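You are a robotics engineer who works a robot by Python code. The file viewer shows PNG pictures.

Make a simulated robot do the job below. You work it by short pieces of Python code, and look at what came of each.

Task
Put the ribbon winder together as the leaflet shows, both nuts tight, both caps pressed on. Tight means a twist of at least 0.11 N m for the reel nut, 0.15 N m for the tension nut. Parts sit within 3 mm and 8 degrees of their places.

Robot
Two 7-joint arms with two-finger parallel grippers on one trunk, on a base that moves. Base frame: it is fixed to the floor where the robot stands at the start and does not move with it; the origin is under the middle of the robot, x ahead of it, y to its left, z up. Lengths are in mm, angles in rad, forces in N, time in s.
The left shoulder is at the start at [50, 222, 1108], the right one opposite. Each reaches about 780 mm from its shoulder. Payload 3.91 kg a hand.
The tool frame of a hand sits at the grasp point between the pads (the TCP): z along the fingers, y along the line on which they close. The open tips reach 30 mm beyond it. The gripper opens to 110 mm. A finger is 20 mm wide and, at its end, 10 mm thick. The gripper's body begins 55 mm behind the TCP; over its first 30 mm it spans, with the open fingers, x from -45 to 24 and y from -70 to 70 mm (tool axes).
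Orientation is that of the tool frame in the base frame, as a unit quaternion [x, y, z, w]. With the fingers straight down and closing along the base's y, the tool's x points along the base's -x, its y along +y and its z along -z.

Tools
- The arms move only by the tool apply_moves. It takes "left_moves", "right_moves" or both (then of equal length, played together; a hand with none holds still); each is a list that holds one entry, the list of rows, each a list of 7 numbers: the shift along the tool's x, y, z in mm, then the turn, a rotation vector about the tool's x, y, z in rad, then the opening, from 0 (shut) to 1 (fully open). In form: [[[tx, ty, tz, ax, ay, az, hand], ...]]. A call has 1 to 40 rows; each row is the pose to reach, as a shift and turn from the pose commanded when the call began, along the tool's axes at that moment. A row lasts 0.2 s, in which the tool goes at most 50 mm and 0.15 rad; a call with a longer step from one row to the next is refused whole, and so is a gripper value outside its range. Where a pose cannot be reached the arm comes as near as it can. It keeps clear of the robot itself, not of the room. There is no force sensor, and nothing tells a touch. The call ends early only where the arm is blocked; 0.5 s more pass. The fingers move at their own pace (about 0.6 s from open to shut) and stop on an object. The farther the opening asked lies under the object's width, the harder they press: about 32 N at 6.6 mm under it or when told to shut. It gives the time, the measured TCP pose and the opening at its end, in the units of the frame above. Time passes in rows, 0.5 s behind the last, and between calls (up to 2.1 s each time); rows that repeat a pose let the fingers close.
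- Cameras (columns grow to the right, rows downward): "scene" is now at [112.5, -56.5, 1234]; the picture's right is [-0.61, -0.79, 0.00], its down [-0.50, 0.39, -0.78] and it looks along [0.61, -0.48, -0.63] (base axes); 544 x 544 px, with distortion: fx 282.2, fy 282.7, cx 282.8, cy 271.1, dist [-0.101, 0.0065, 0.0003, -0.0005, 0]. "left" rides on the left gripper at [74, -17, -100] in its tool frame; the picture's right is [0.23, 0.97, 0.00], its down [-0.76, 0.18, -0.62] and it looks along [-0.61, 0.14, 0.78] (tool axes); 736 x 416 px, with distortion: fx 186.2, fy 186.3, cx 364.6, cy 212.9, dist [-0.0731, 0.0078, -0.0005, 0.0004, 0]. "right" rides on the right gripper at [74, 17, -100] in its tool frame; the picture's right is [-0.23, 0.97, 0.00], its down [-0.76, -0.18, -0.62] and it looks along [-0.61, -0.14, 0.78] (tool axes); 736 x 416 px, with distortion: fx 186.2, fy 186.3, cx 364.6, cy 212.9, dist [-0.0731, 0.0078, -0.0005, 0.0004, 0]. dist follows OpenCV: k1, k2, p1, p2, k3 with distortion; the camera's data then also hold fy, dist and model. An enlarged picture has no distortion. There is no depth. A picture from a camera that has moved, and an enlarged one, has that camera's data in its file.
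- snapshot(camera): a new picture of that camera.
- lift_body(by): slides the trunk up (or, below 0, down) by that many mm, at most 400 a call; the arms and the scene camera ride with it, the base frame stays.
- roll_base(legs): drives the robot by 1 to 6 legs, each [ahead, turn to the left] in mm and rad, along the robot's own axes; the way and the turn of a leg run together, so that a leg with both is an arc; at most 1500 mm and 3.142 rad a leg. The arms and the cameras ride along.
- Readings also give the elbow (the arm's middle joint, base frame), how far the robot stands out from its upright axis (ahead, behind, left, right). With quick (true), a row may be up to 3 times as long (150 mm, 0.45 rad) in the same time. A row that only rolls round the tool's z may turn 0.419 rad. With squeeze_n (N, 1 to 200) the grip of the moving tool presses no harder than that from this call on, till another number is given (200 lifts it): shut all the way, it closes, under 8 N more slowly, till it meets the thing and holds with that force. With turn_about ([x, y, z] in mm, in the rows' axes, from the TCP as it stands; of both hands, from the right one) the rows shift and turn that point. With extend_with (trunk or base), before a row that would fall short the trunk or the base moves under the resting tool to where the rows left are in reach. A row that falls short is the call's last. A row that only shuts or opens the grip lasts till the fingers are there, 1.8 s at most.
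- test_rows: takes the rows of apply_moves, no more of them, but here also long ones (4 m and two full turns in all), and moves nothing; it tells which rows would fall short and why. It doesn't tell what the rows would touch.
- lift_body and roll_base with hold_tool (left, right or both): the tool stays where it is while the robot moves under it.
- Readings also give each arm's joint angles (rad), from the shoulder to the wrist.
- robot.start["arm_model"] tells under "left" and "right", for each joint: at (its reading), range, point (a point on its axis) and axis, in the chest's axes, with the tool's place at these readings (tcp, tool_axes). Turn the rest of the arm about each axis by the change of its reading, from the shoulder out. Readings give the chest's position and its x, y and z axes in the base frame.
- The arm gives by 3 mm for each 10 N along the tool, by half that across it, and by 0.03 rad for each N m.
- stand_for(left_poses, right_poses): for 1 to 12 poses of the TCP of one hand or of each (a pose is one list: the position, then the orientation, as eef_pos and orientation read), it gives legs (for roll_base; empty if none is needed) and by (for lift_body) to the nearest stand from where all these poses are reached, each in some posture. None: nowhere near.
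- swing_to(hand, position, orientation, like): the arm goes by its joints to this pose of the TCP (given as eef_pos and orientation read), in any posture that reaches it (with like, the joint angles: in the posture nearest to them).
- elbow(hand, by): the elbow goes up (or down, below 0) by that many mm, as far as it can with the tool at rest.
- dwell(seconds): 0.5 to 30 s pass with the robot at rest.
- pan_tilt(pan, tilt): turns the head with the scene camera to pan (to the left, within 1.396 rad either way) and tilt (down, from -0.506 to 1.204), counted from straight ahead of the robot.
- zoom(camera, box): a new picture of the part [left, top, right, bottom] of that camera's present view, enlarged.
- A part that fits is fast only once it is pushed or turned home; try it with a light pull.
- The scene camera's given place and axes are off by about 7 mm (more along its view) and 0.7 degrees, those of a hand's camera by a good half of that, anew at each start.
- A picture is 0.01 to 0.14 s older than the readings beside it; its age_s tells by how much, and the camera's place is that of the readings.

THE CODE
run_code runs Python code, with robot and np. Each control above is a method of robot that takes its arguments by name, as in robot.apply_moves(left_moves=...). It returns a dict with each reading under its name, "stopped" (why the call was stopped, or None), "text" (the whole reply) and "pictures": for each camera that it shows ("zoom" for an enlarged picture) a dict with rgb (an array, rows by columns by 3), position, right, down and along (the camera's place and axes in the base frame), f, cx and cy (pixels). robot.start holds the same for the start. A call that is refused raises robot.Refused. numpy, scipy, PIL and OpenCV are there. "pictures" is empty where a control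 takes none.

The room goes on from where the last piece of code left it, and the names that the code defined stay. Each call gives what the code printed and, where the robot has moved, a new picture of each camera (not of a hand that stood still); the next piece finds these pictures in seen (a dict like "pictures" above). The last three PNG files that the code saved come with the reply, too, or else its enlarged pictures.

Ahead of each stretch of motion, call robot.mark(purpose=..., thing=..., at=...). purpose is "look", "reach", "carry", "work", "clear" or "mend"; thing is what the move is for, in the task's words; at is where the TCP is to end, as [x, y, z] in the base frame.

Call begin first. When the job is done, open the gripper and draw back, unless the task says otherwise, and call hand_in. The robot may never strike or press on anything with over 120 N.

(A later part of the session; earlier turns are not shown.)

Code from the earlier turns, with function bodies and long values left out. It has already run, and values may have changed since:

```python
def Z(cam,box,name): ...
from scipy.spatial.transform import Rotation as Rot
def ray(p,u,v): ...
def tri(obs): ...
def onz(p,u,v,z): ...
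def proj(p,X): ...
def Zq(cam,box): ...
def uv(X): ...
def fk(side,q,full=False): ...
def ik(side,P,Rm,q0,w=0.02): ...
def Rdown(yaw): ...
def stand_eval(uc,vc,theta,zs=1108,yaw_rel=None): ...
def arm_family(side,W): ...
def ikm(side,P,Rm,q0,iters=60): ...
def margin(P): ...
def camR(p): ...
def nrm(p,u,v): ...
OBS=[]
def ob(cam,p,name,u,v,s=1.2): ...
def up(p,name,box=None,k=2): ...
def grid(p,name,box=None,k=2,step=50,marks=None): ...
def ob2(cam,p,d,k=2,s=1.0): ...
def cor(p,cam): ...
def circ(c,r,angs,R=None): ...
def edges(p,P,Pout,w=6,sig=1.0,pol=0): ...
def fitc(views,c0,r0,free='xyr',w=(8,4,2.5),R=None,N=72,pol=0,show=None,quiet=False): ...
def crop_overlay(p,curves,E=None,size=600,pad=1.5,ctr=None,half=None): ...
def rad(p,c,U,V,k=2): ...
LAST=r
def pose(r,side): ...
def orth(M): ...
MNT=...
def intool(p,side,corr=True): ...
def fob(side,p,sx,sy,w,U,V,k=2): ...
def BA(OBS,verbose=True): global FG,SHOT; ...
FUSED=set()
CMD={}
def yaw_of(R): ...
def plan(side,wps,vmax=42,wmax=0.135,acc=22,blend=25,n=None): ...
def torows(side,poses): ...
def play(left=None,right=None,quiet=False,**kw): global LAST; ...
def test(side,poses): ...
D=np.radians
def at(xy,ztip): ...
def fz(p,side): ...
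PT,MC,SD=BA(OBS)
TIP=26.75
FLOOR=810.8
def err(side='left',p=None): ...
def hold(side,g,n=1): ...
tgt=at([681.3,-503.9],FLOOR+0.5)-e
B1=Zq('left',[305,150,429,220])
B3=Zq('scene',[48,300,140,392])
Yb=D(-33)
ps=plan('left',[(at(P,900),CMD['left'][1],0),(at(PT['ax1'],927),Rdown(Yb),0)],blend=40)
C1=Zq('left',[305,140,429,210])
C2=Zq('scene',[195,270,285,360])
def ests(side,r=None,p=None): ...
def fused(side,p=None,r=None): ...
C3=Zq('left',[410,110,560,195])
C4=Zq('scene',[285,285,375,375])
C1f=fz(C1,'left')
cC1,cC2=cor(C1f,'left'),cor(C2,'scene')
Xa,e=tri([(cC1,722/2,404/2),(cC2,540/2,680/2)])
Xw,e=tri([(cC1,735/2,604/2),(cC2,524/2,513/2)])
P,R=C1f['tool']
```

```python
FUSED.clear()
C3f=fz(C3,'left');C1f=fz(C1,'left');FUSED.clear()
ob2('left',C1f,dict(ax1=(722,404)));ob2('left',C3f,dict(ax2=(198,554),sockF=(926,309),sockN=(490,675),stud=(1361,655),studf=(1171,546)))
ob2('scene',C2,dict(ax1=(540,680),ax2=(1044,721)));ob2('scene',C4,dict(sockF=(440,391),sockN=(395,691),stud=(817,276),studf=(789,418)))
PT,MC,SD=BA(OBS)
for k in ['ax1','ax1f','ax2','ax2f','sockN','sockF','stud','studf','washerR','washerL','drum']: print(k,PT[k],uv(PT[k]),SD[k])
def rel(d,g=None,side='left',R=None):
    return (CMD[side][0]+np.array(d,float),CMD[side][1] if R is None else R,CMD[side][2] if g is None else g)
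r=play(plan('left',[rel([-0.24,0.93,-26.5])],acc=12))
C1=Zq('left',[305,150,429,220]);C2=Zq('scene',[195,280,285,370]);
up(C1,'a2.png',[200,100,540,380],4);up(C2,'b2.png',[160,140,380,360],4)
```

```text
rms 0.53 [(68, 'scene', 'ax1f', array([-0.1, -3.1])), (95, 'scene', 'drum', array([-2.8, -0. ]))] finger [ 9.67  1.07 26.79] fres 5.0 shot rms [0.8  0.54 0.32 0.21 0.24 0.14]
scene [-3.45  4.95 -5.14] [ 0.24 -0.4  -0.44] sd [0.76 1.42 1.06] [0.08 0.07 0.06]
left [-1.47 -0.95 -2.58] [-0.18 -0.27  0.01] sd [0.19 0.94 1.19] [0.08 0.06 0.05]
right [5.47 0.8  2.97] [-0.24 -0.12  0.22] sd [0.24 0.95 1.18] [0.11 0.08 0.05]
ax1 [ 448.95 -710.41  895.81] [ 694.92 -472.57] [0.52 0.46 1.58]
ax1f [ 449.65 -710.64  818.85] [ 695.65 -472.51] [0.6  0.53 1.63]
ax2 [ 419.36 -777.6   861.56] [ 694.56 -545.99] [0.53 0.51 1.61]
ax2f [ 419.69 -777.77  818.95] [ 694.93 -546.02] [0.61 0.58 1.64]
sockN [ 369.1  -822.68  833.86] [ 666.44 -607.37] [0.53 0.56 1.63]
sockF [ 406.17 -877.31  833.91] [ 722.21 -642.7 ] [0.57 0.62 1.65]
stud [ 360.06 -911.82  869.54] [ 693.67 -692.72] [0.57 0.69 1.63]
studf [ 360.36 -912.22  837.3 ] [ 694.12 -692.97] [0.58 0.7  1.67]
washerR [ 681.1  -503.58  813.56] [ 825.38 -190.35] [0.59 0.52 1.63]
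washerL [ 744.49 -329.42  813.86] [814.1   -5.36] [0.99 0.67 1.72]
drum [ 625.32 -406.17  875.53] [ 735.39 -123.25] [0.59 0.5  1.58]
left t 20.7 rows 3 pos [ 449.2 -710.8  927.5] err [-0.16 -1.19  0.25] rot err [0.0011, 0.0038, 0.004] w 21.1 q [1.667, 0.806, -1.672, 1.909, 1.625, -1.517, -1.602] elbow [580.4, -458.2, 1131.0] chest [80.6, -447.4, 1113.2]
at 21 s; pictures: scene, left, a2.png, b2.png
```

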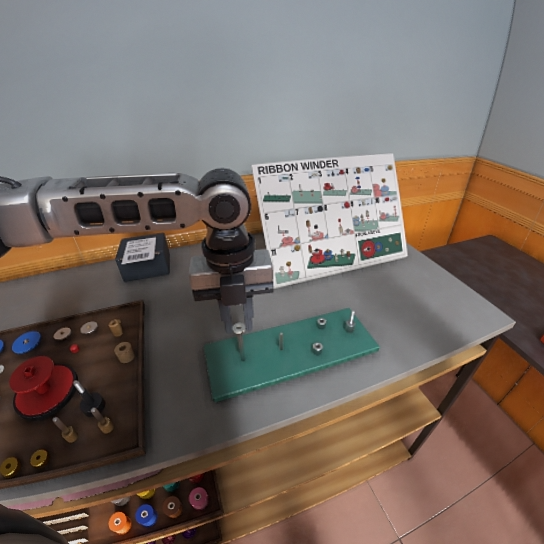

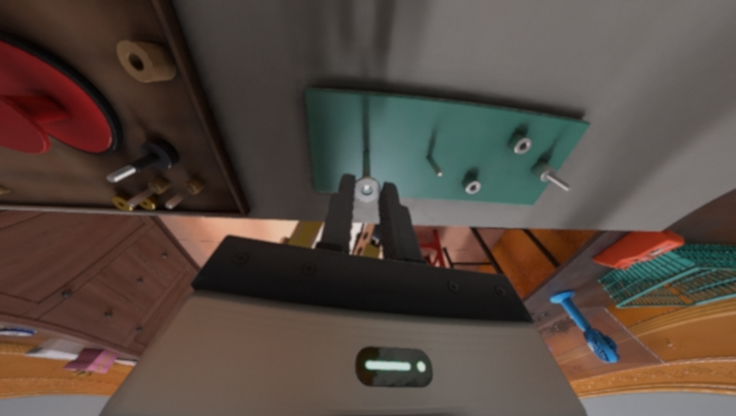

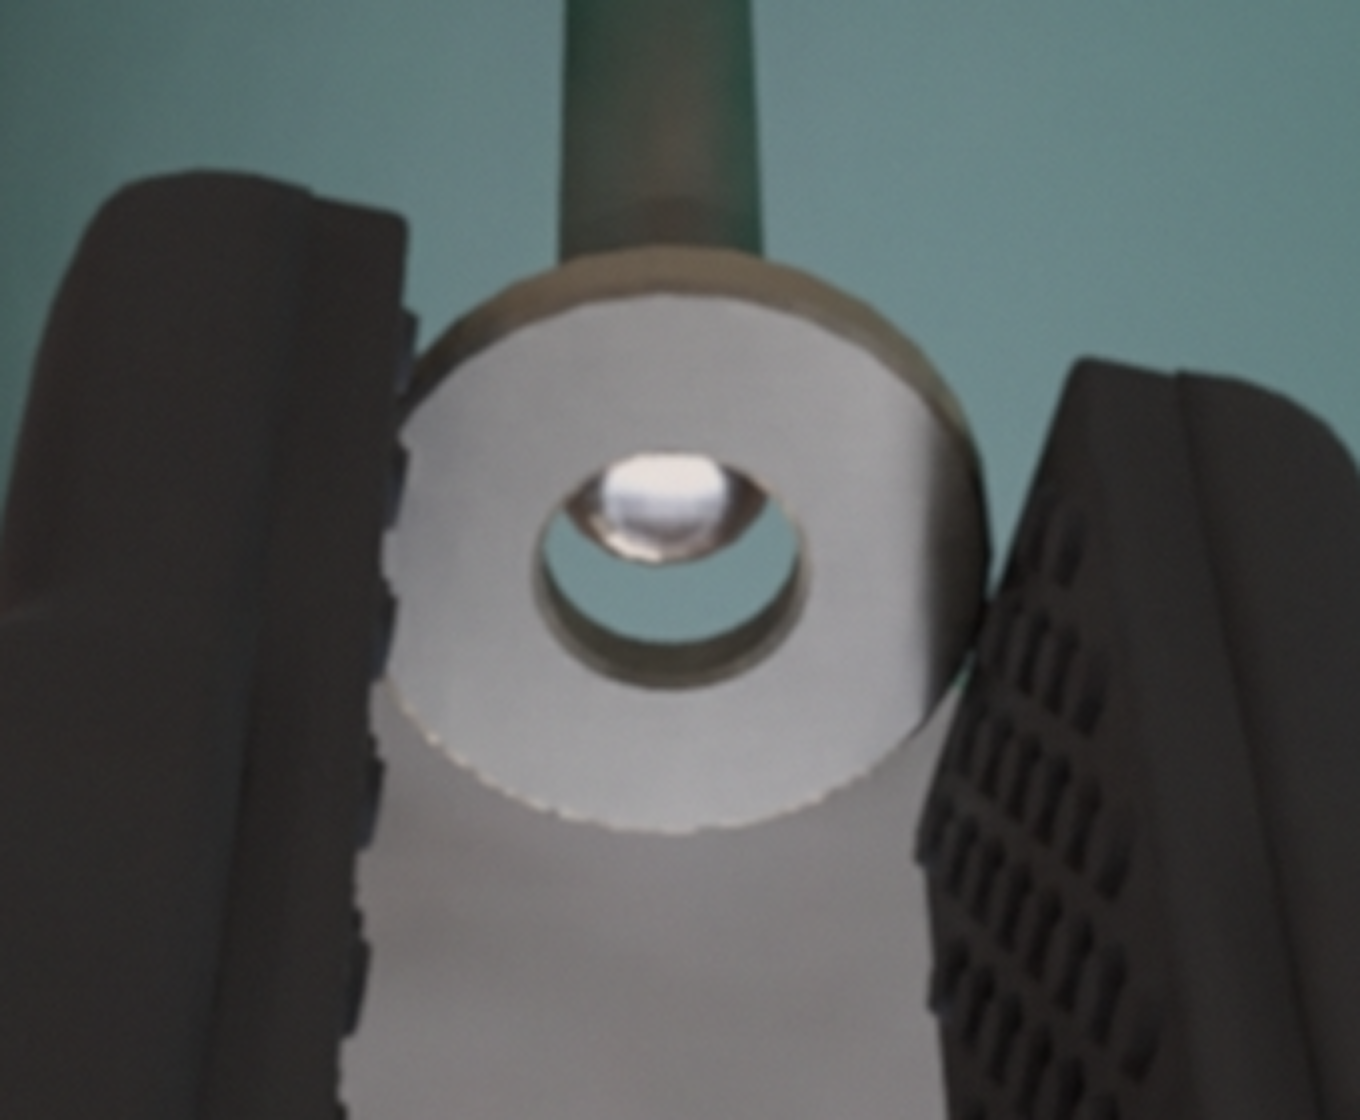

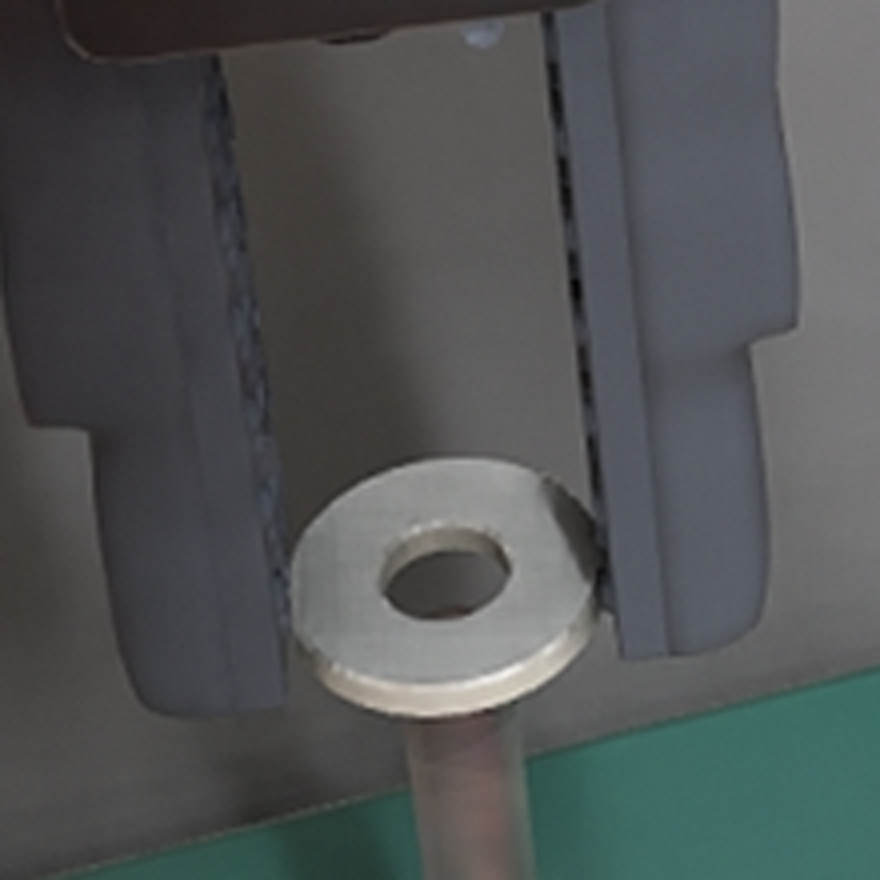

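```python
t1=intool(C1,'left')
wv=onz(t1,200+671/4,100+570/4,24.9);print('washer',wv)
for dz in (4,4.5,5,5.5): print(dz,onz(t1,200+664/4,100+483/4,24.9+dz))
C1f=fz(C1,'left');FUSED.clear();cC1,cC2=cor(C1f,'left'),cor(C2,'scene')
Xw,e=tri([(cC1,200+671/4,100+570/4),(cC2,160+446/4,140+571/4)]);print(Xw,e)
print(proj(cC2,PT['ax1']),proj(cC2,PT['ax1f']),proj(cC1,PT['ax1']),200+664/4,100+483/4)
a,_=fitc([(cC2,[(-70,70)])],PT['ax1f'],4,'xy',w=(6,3),show='a2.png')
```

```text
washer [-0.32 -0.19 24.9 ]
4 [ 0.63 -0.64 28.9 ]
4.5 [ 0.34 -0.57 29.4 ]
5 [ 0.05 -0.5  29.9 ]
5.5 [-0.24 -0.43 30.4 ]
[ 448.97 -710.28  902.37] [0.4, 0.4]
[[272.53 299.49]] [[293.82 473.13]] [[371.14 217.89]] 366.0 220.75
fit [ 448.74 -710.17  818.85] r 4 medres 0.14 n 29
at 21 s; pictures: a2.png
```

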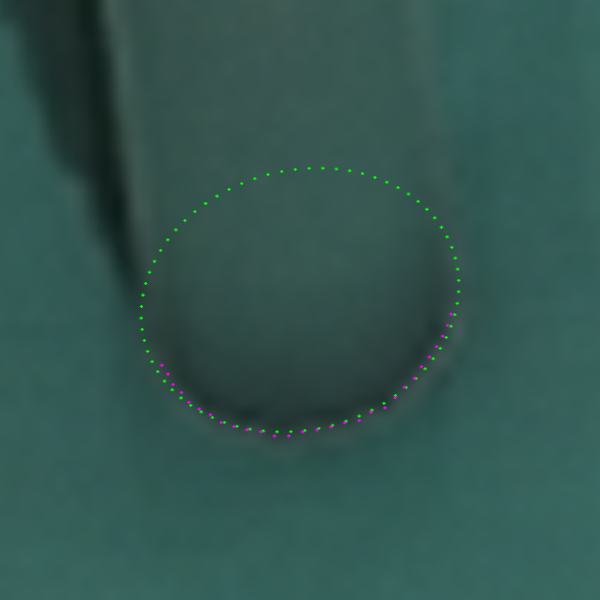

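```python
R=CMD['left'][1];d=R@np.array([0.4,-0.3,0])
r=play(plan('left',[rel(d+[0,0,-8]),rel(d+[0,0,-78.5])],vmax=22,acc=9))
C1=Zq('left',[305,150,429,220]);C2=Zq('scene',[195,300,285,390]);
up(C1,'a2.png');up(C2,'b2.png')
```

```text
left t 22.4 rows 6 pos [ 449.6 -710.4  849.3] err [-0.26 -0.83  0.55] rot err [-0.0082, 0.0004, 0.002] w 19.5 q [1.51, 0.796, -1.74, 1.888, 1.459, -1.377, -1.592] elbow [582.2, -455.3, 1096.5] chest [80.3, -447.4, 1113.1]
at 22 s; pictures: scene, left, a2.png, b2.png
```

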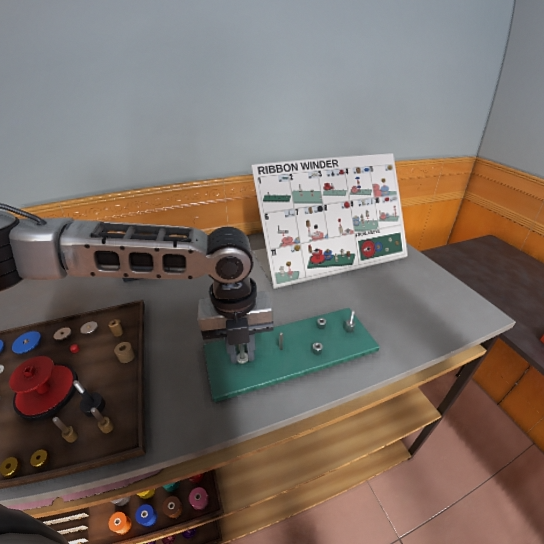

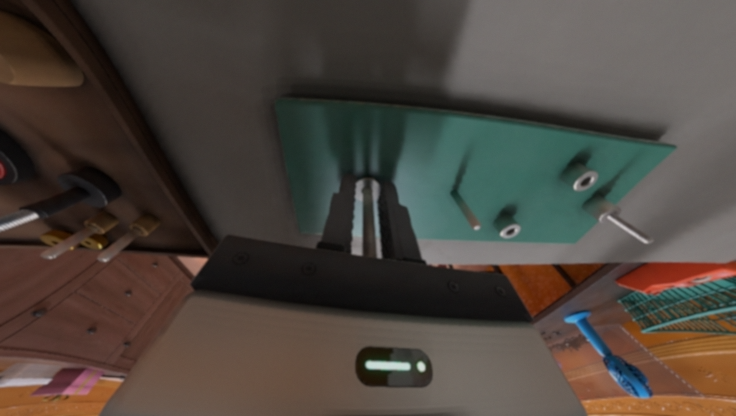

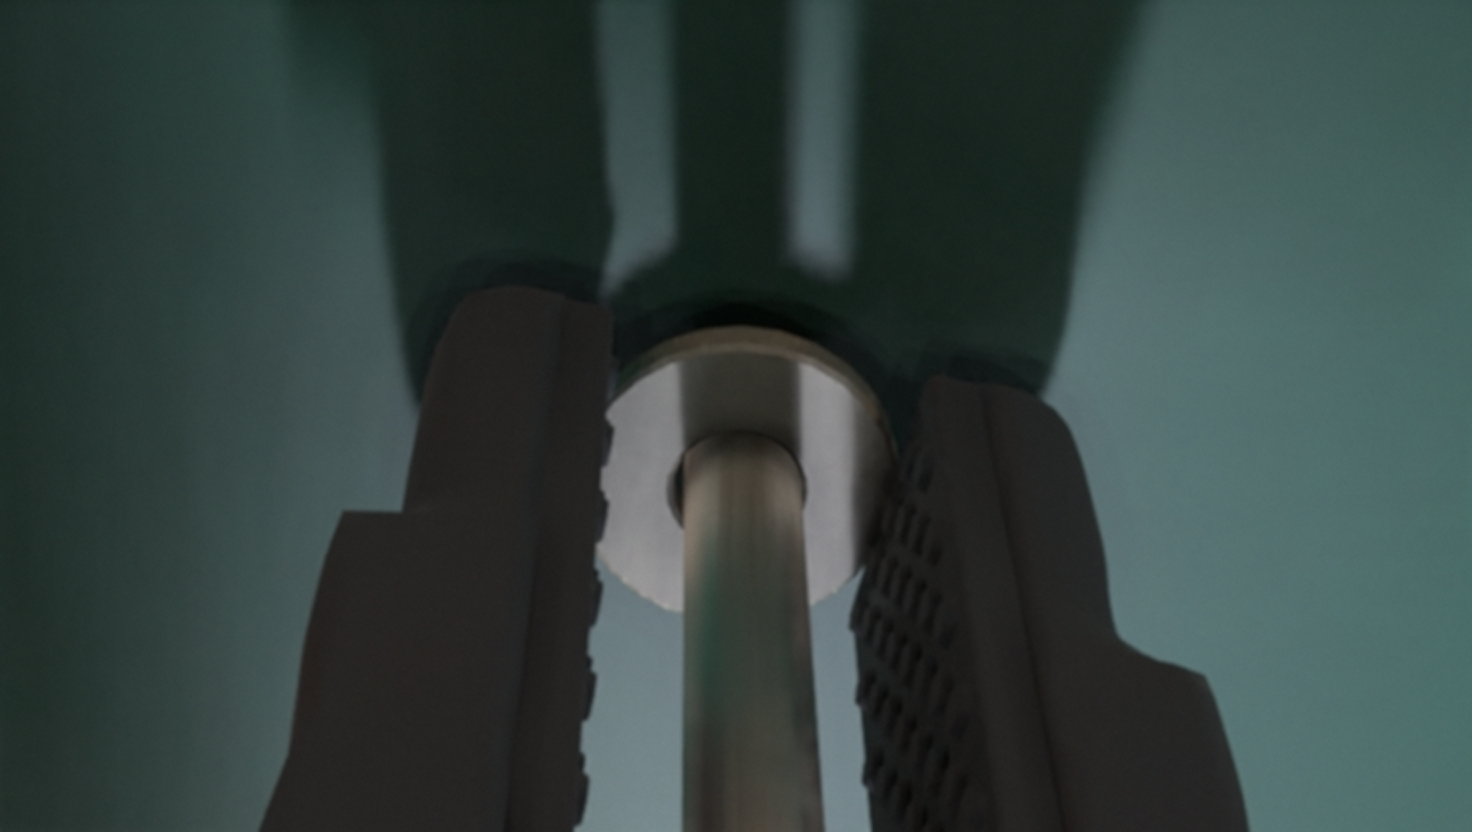

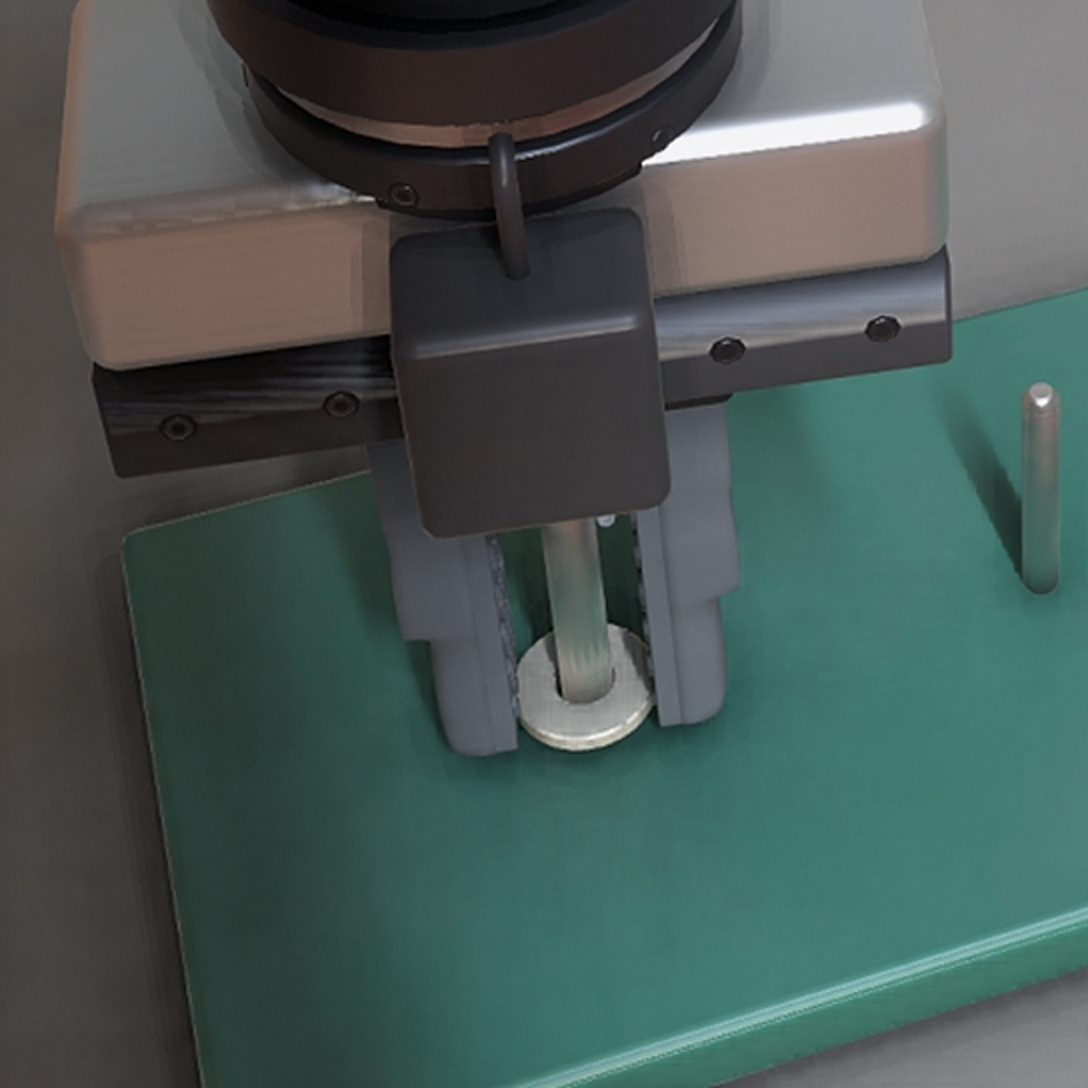

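```python
robot.mark(purpose='clear',thing='white washer on the long axle',at=at(PT['ax1'],915).tolist())
r=play(hold('left',0.3),quiet=True)
robot.mark(purpose='reach',thing='second white washer',at=at(PT['washerL'],811).tolist())
P=CMD['left'][0];W=PT['washerL'];Yw=D(10)
ps=plan('left',[(at(P,935),CMD['left'][1],.3),(at(W,920),Rdown(Yw),.31),(at(W,845),Rdown(Yw),.31)],blend=35)
r=play(ps)
B1=Zq('left',[305,130,429,200]);C2=Zq('scene',[195,300,285,390]);B3=Zq('scene',[0,325,90,415])
up(B1,'a2.png');up(C2,'b2.png');up(B3,'c2.png')
```

```text
left t 27.6 rows 18 pos [ 745.3 -328.   873.3] err [0.81 1.42 1.55] rot err [0.0018, 0.0022, 0.0017] w 33.7 q [1.649, 1.848, -1.766, 1.499, 1.559, -1.452, -2.295] elbow [510.3, -168.0, 1100.2] chest [79.2, -449.0, 1108.3]
at 28 s; pictures: scene, left, a2.png, b2.png, c2.png
```

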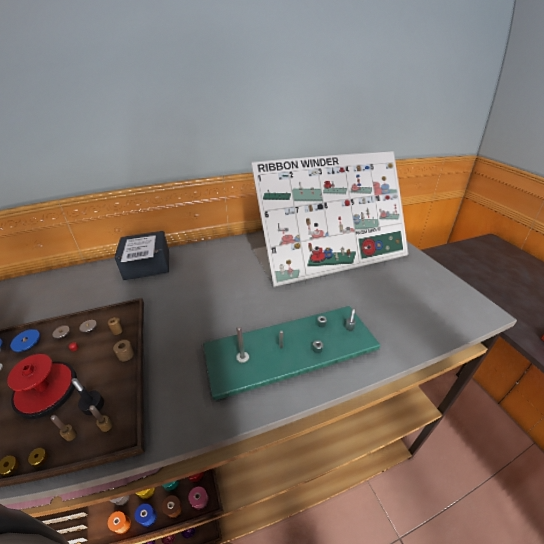

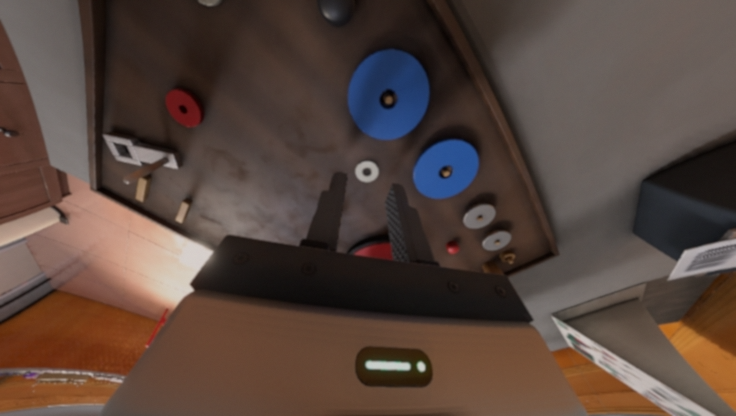

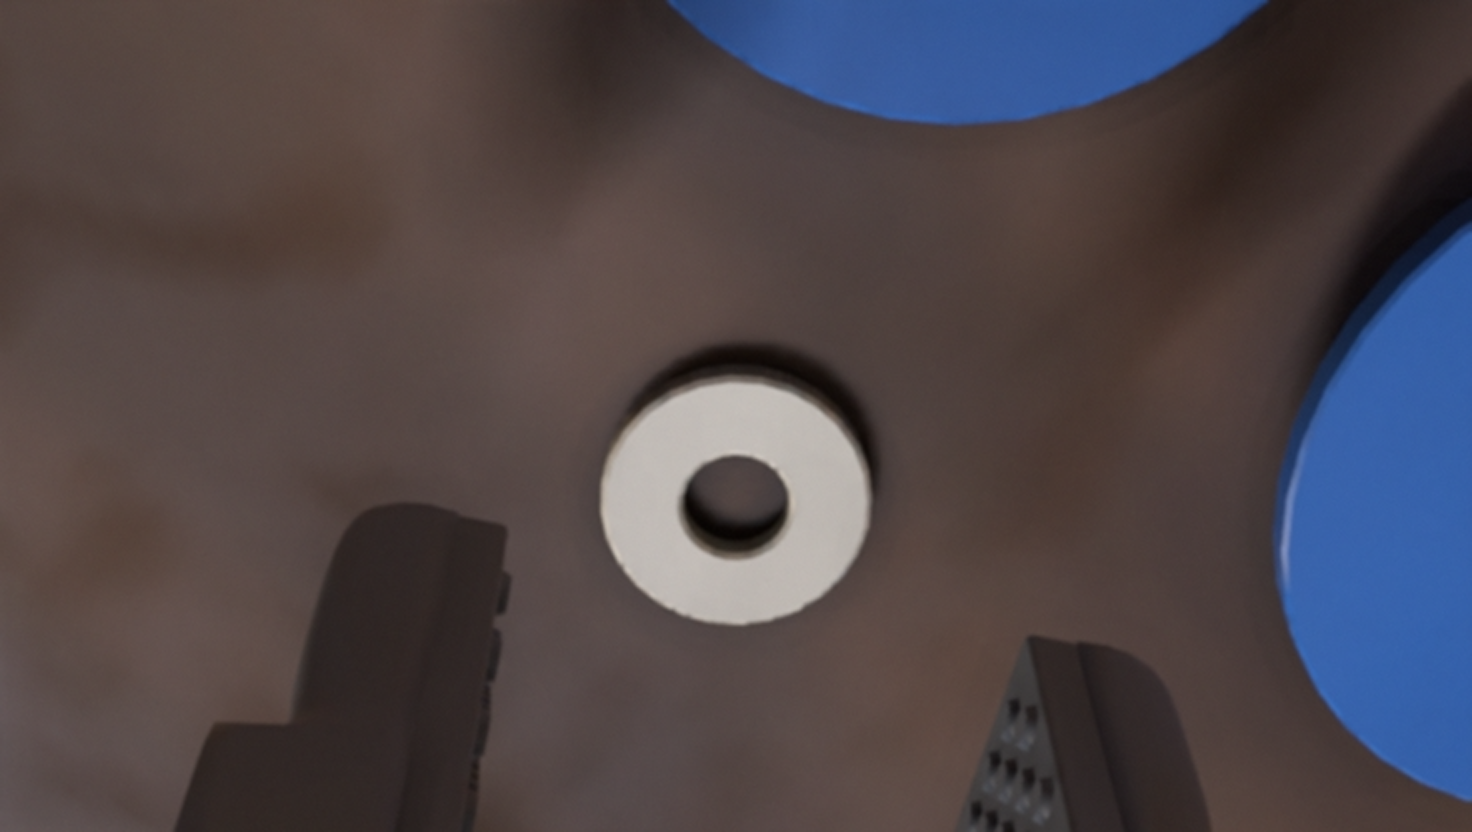

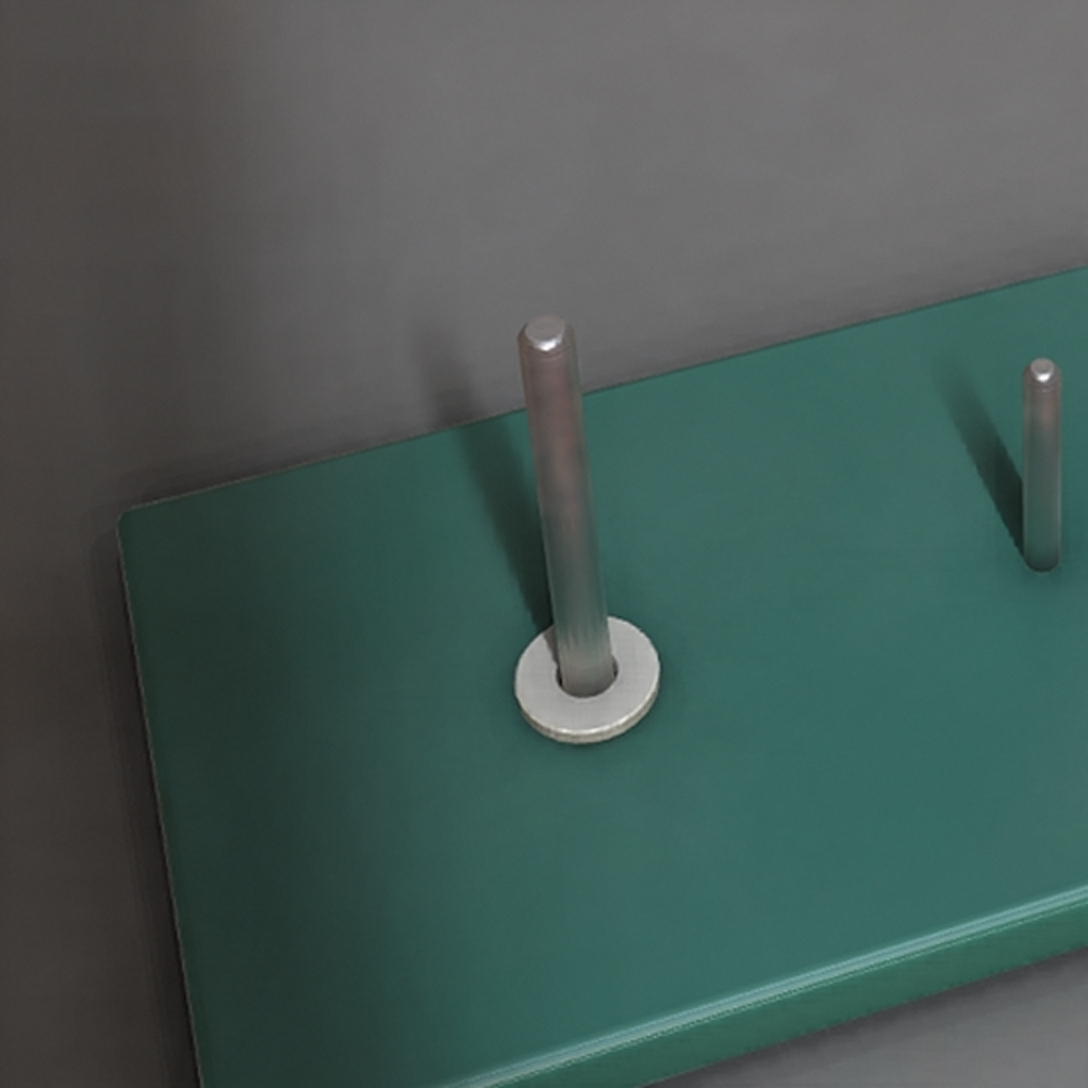

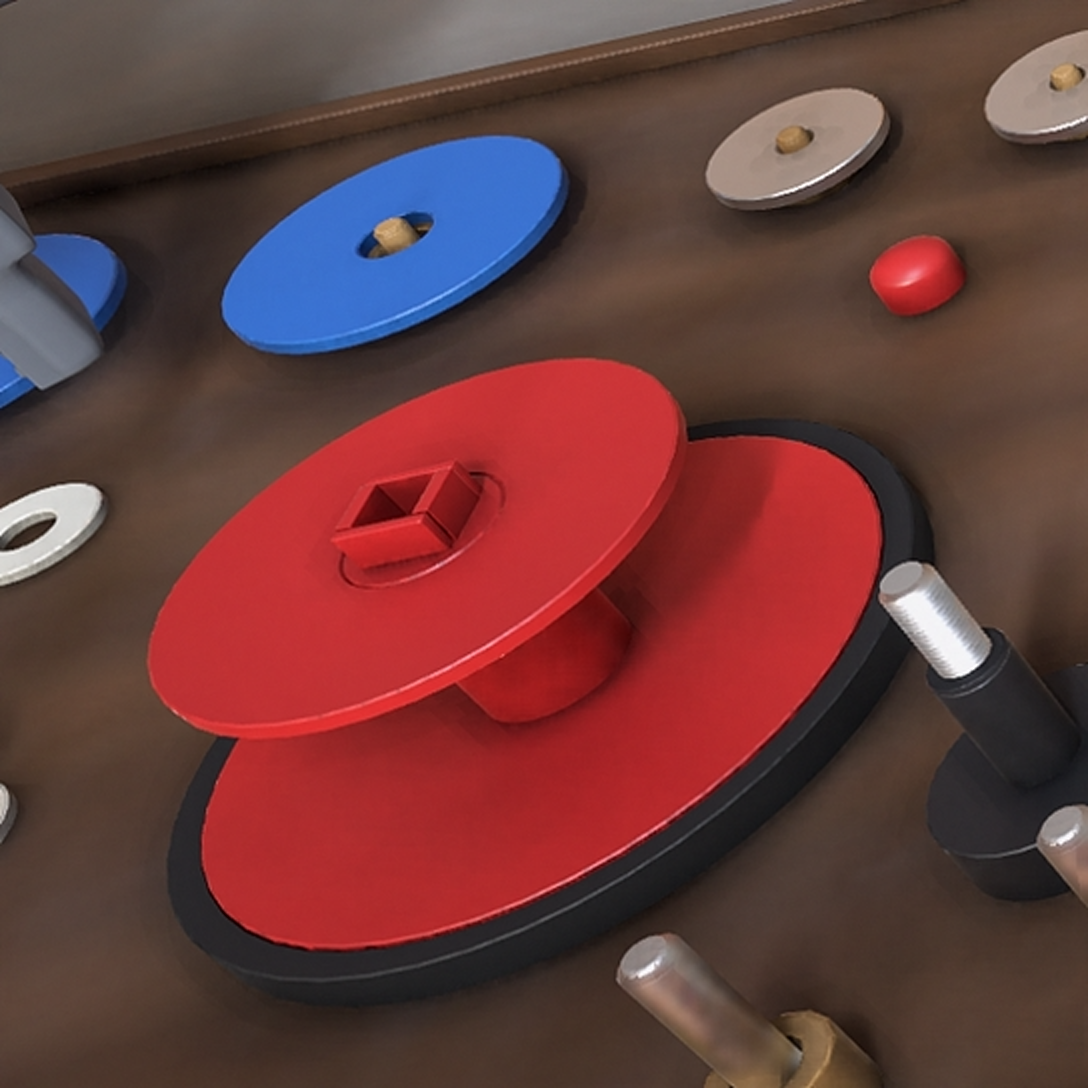

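```python
def wpic(p,side='left',cmdw=0.4):
    "corrected hand picture in the base frame, tool pose fused from readings and command"
    P,R=fused(side,p);P=P*(1-cmdw)+CMD[side][0]*cmdw
    t,Rm=MNT[side];q={k:v for k,v in p.items() if k!='_g'};q['position']=P+R@t;q['right'],q['down'],q['along']=(R@Rm).T
    raw=dict(q);q=cor(q,side);q['tool']=(P,R);q['raw']=raw;return q
w1=wpic(B1);print(w1['tool'][0]-CMD['left'][0],err('left',B1))
c,_=fitc([(w1,[(100,260)])],[744.5,-329.4,813.4],11.0,'xyz')
c2,_=fitc([(w1,[(100,260)])],[744.5,-329.4,813.3],11.0,'xy')
B5=Zq('left',[95,75,235,230]);B6=Zq('left',[340,40,500,205])
w5,w6=wpic(B5),wpic(B6)
up(B5,'a2.png');up(B6,'b2.png')
```

```text
[0.57 0.72 1.15] (array([0.95, 1.2 , 1.91]), array([0., 0., 0.]))
fit [ 743.36 -329.24  812.45] r 11.0 medres 0.04 n 33
fit [ 743.82 -329.03  813.3 ] r 11.0 medres 0.03 n 33
at 28 s; pictures: a2.png, b2.png
```

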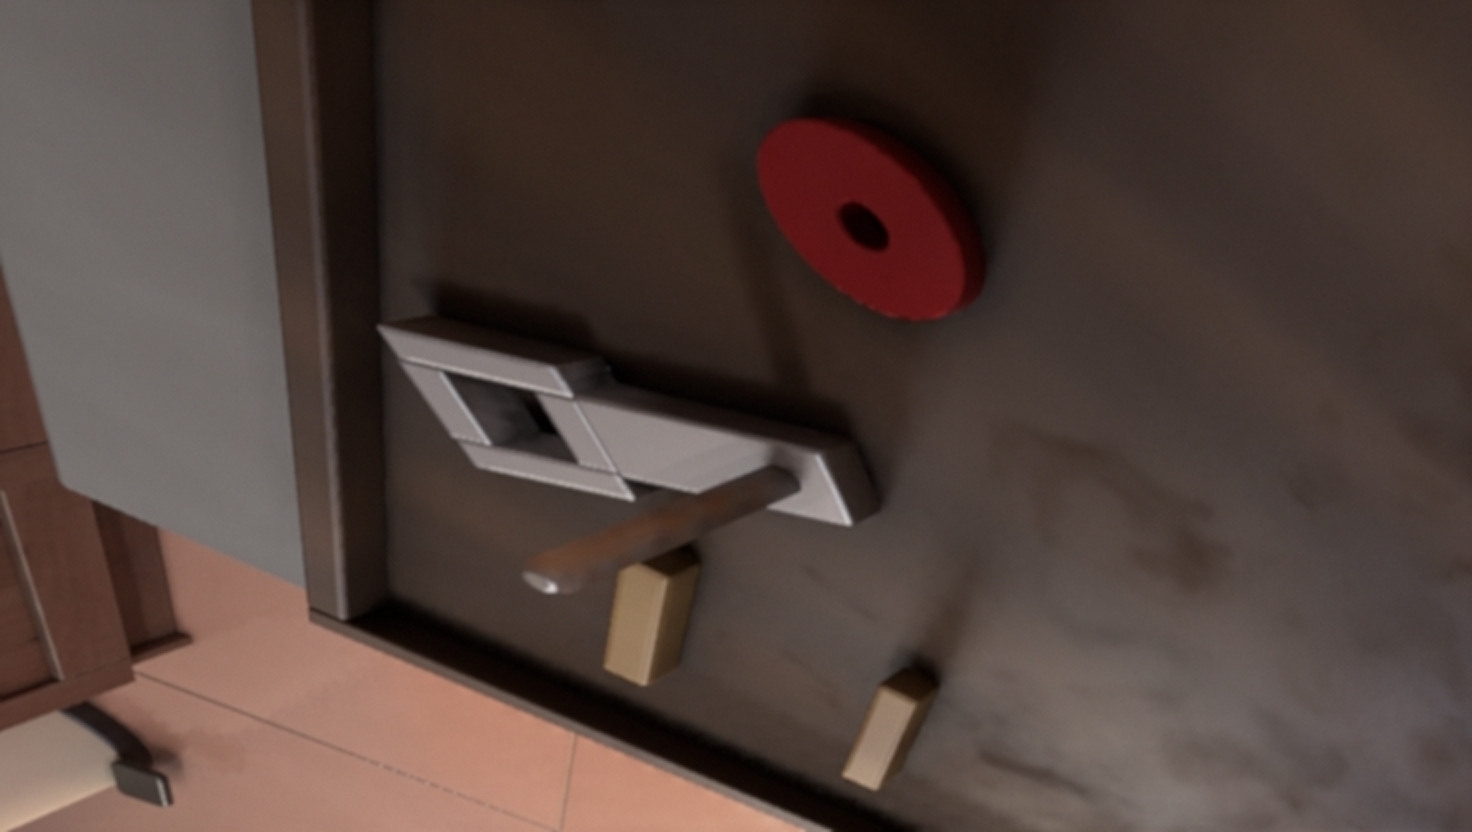

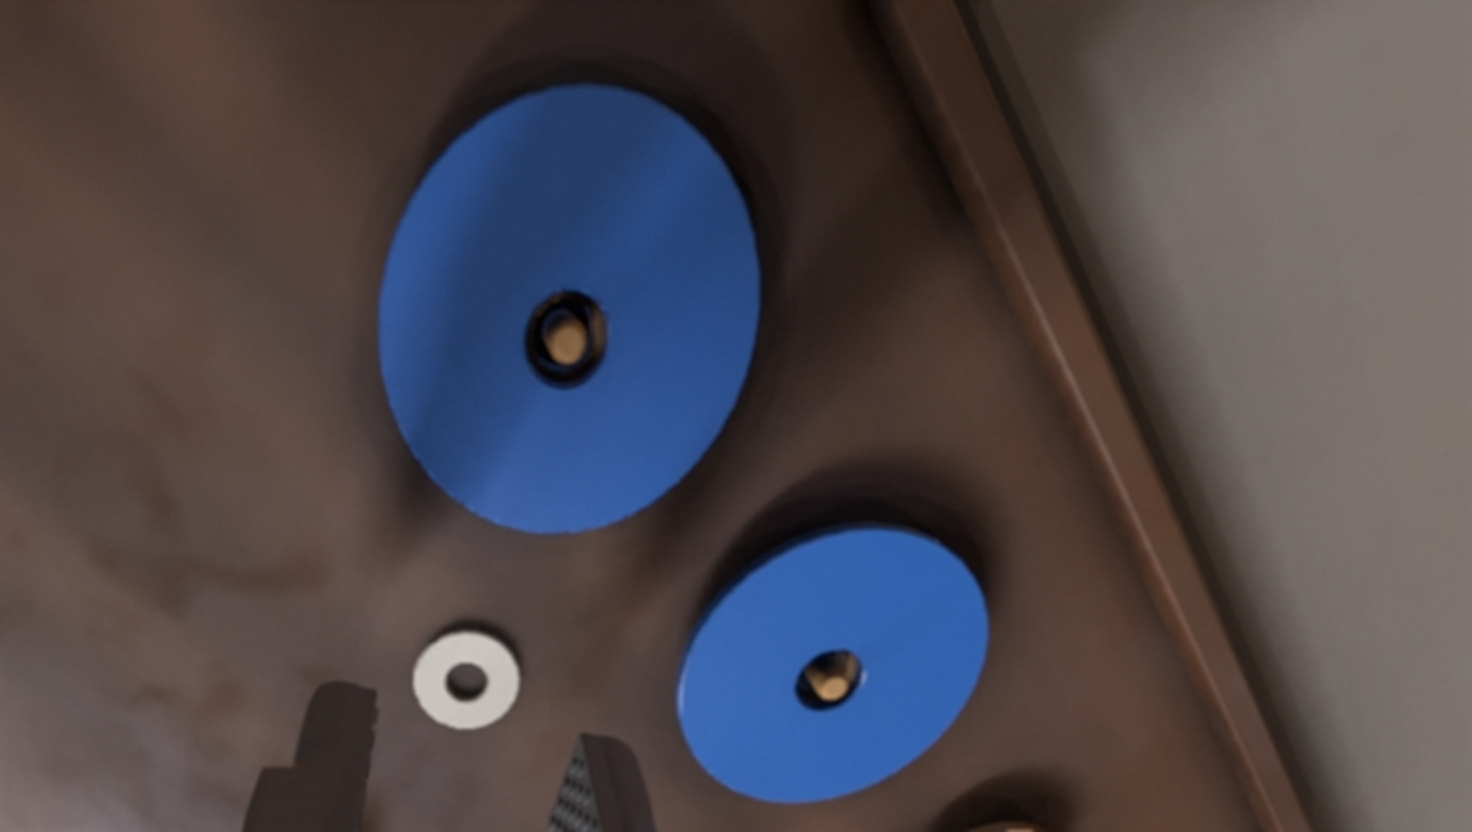

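```python
ob2('left',w5['raw'],dict(redw=(863,226),crankpin=(543,582),crank=(509,418)));ob2('left',w6['raw'],dict(blueL=(566,345),blueR=(832,688)));ob2('left',w1['raw'],dict(washerL=(736,507)))
FUSED.add(('left',)+tuple(w1['raw']['position'].round(1)))
e=w1['tool'][0]-CMD['left'][0]
r=play(plan('left',[(at([743.7,-329.1],810.5)-e,CMD['left'][1],0.27)],acc=12))
r=play(hold('left',0.0),squeeze_n=18)
B1=Zq('left',[305,150,429,220]);up(B1,'c2.png')
if r['left_width']>19:
    robot.mark(purpose='carry',thing='second white washer onto the short axle',at=at(PT['ax2'],822).tolist())
    P=CMD['left'][0]
    ps=plan('left',[(at(P,925),CMD['left'][1],0),(at(PT['ax2'],925),Rdown(D(-42)),0),(at(PT['ax2'],867),Rdown(D(-42)),0)],blend=35)
    r=play(ps)
    C1=Zq('left',[305,150,429,220]);C2=Zq('scene',[235,290,325,380]);
    up(C1,'a2.png',[200,100,540,380],3);up(C2,'b2.png')
```

```text
left t 29.1 rows 4 pos [ 741.3 -329.3  837.5] err [-1.83  0.52  1.4 ] rot err [0.0018, 0.0022, 0.0057] w 29.4 q [1.607, 1.831, -1.859, 1.492, 1.581, -1.321, -2.286] elbow [512.9, -168.4, 1101.4] chest [79.1, -449.0, 1108.5]
left t 30.0 rows 1 pos [ 741.3 -329.3  837.4] err [-1.83  0.52  1.3 ] rot err [0.0018, 0.0022, 0.0057] w 20.4 q [1.607, 1.831, -1.859, 1.492, 1.581, -1.321, -2.288] elbow [514.3, -170.9, 1102.4] chest [79.1, -448.9, 1108.5]
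left t 34.4 rows 20 pos [ 419.5 -779.3  894.1] err [ 0.14 -1.7   0.35] rot err [-0.0037, 0.0014, 0.0047] w 20.5 q [1.58, 0.559, -1.656, 1.669, 1.569, -1.487, -1.747] elbow [553.2, -521.8, 1109.1] chest [79.2, -449.1, 1107.8]
at 34 s; pictures: scene, left, c2.png, a2.png, b2.png
```

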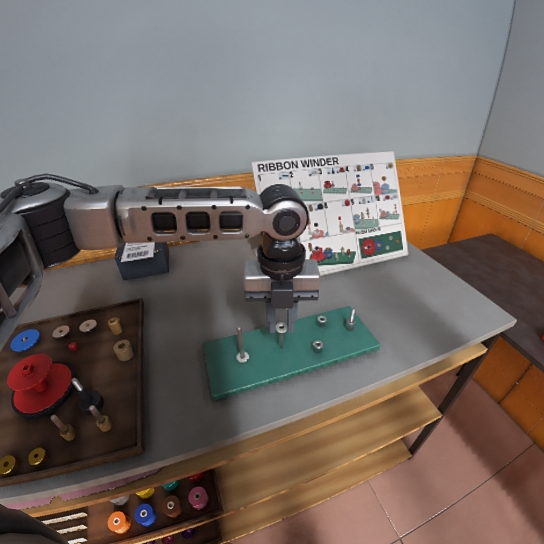

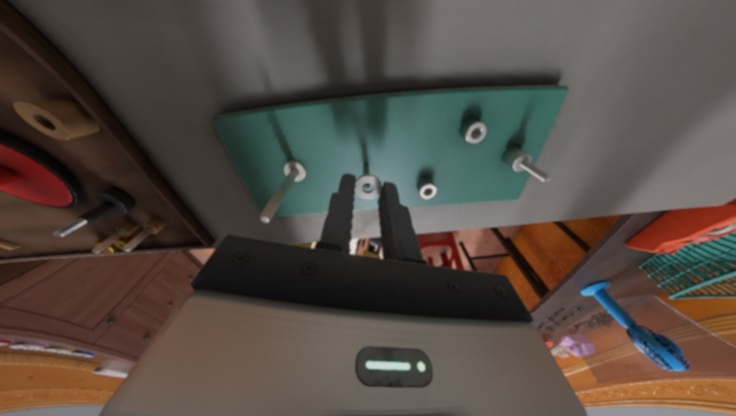

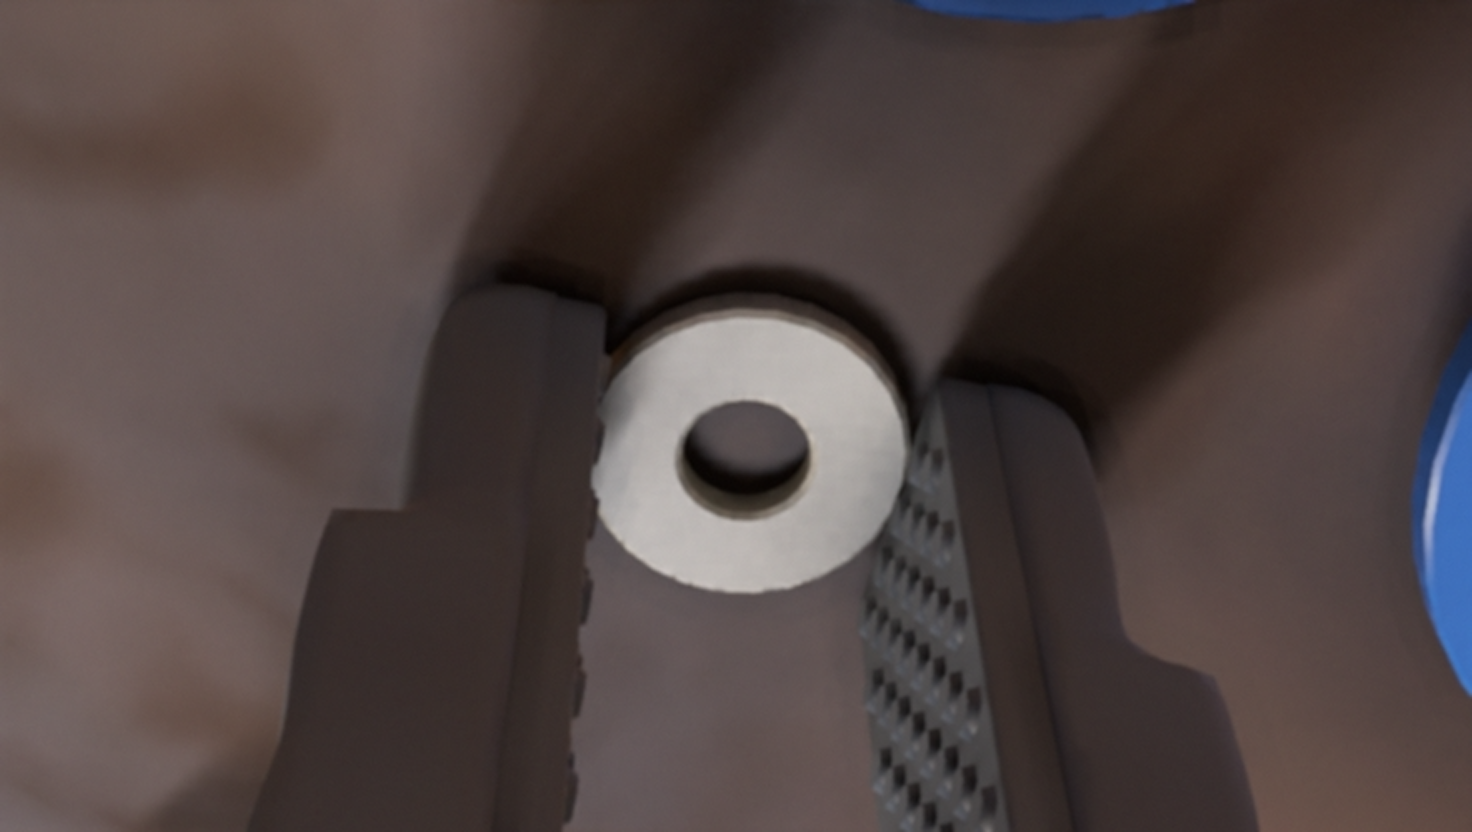

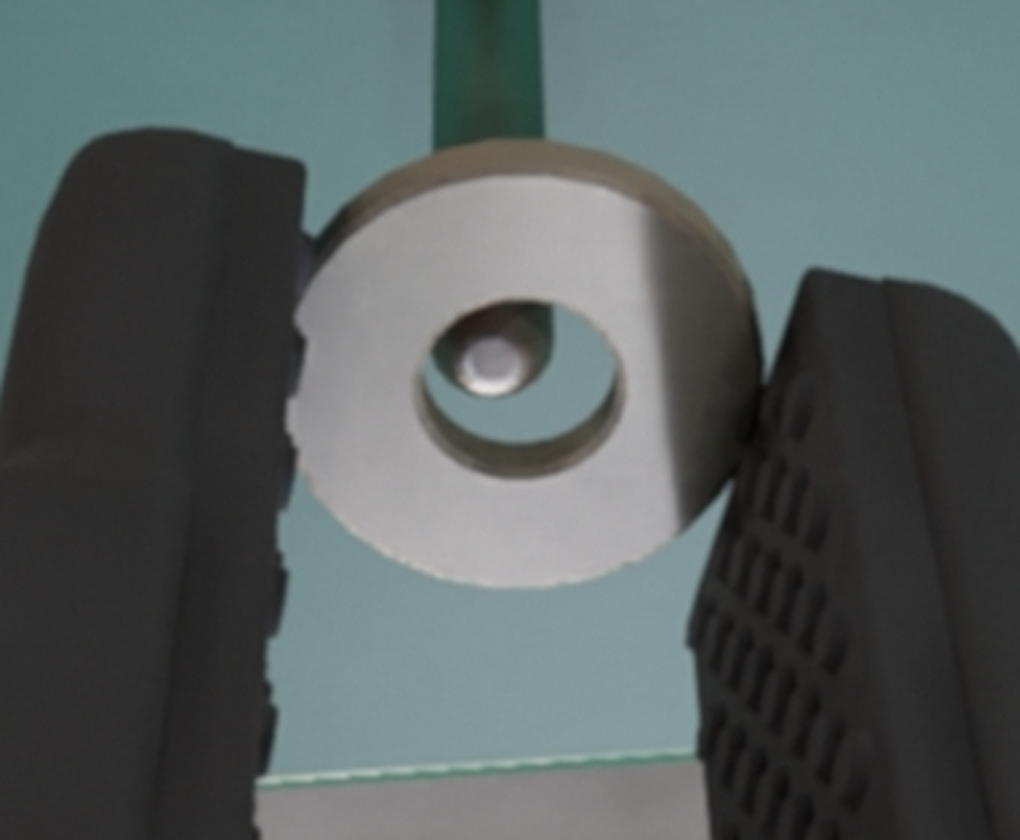

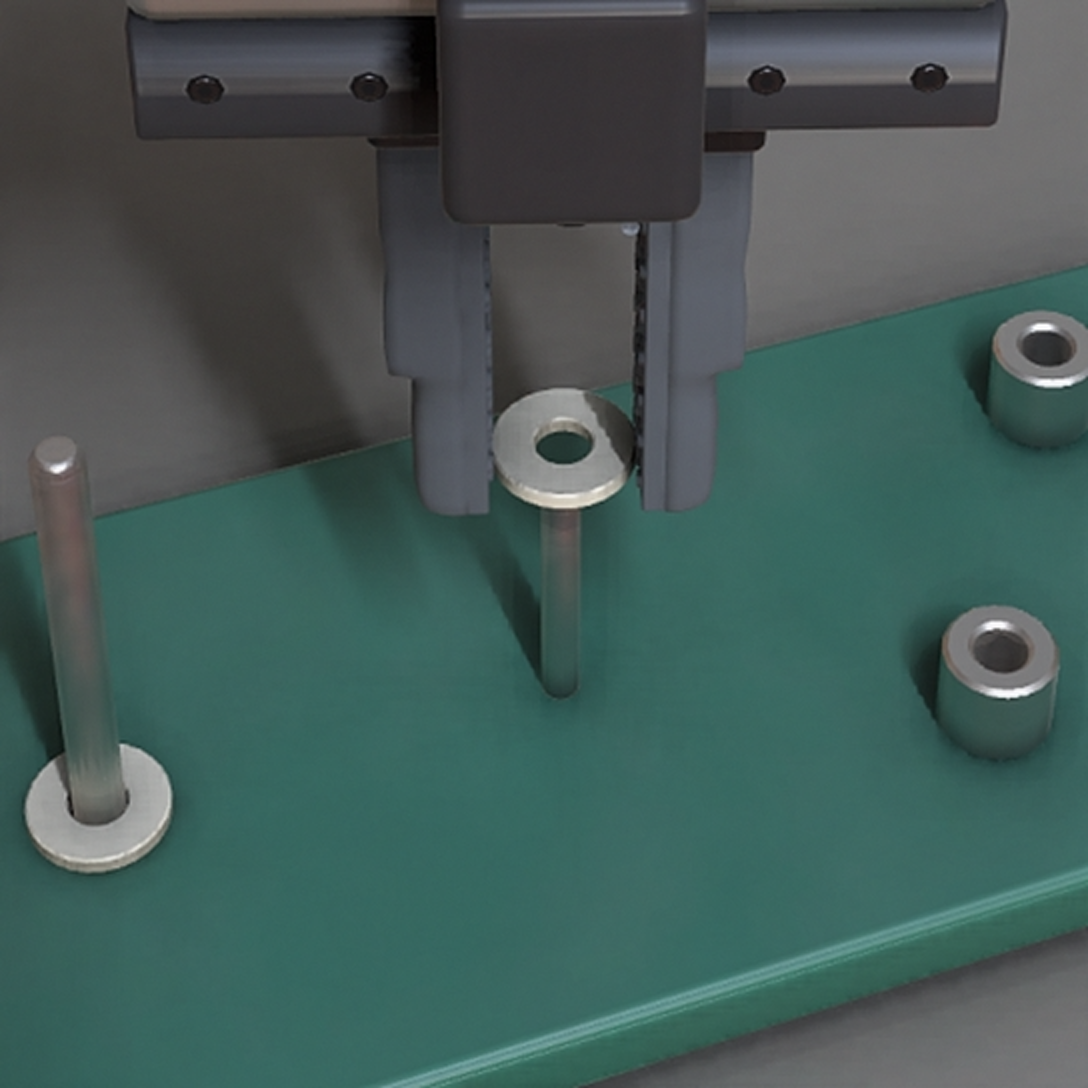

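```python
w1=wpic(C1,cmdw=0.2);s2=cor(C2,'scene');P,R=w1['tool'];print(P-CMD['left'][0])
Xw,e=tri([(w1,200+521/3,100+389/3),(s2,563/2,440/2)]);print('washer',Xw,e,R.T@(Xw-P))
Xa=onz(w1,200+490/3,100+362/3,PT['ax2'][2]+0.3);print('axle',Xa,PT['ax2'],'diff',Xa-Xw,R.T@(Xa-Xw))
print('scene landmarks',proj(s2,PT['ax1'])*2,(56,448),proj(s2,PT['sockN'])*2,(1000,649),proj(s2,PT['ax2f'])*2)
C3=Zq('left',[410,105,560,205]);C5=Zq('left',[240,155,364,230]);up(C3,'a2.png');up(C5,'b2.png')
```

```text
[-0.19 -1.07  0.64]
washer [ 420.83 -779.95  869.89] [0.27, 0.27] [ 2.05 -0.22 24.51]
axle [ 418.33 -777.37  861.86] [ 419.36 -777.6   861.56] diff [-2.5   2.58 -8.02] [-3.59 -0.28  8.02]
scene landmarks [[ 56.02 453.16]] (56, 448) [[1000.04  645.96]] (1000, 649) [[559.62 678.42]]
at 34 s; pictures: a2.png, b2.png
```

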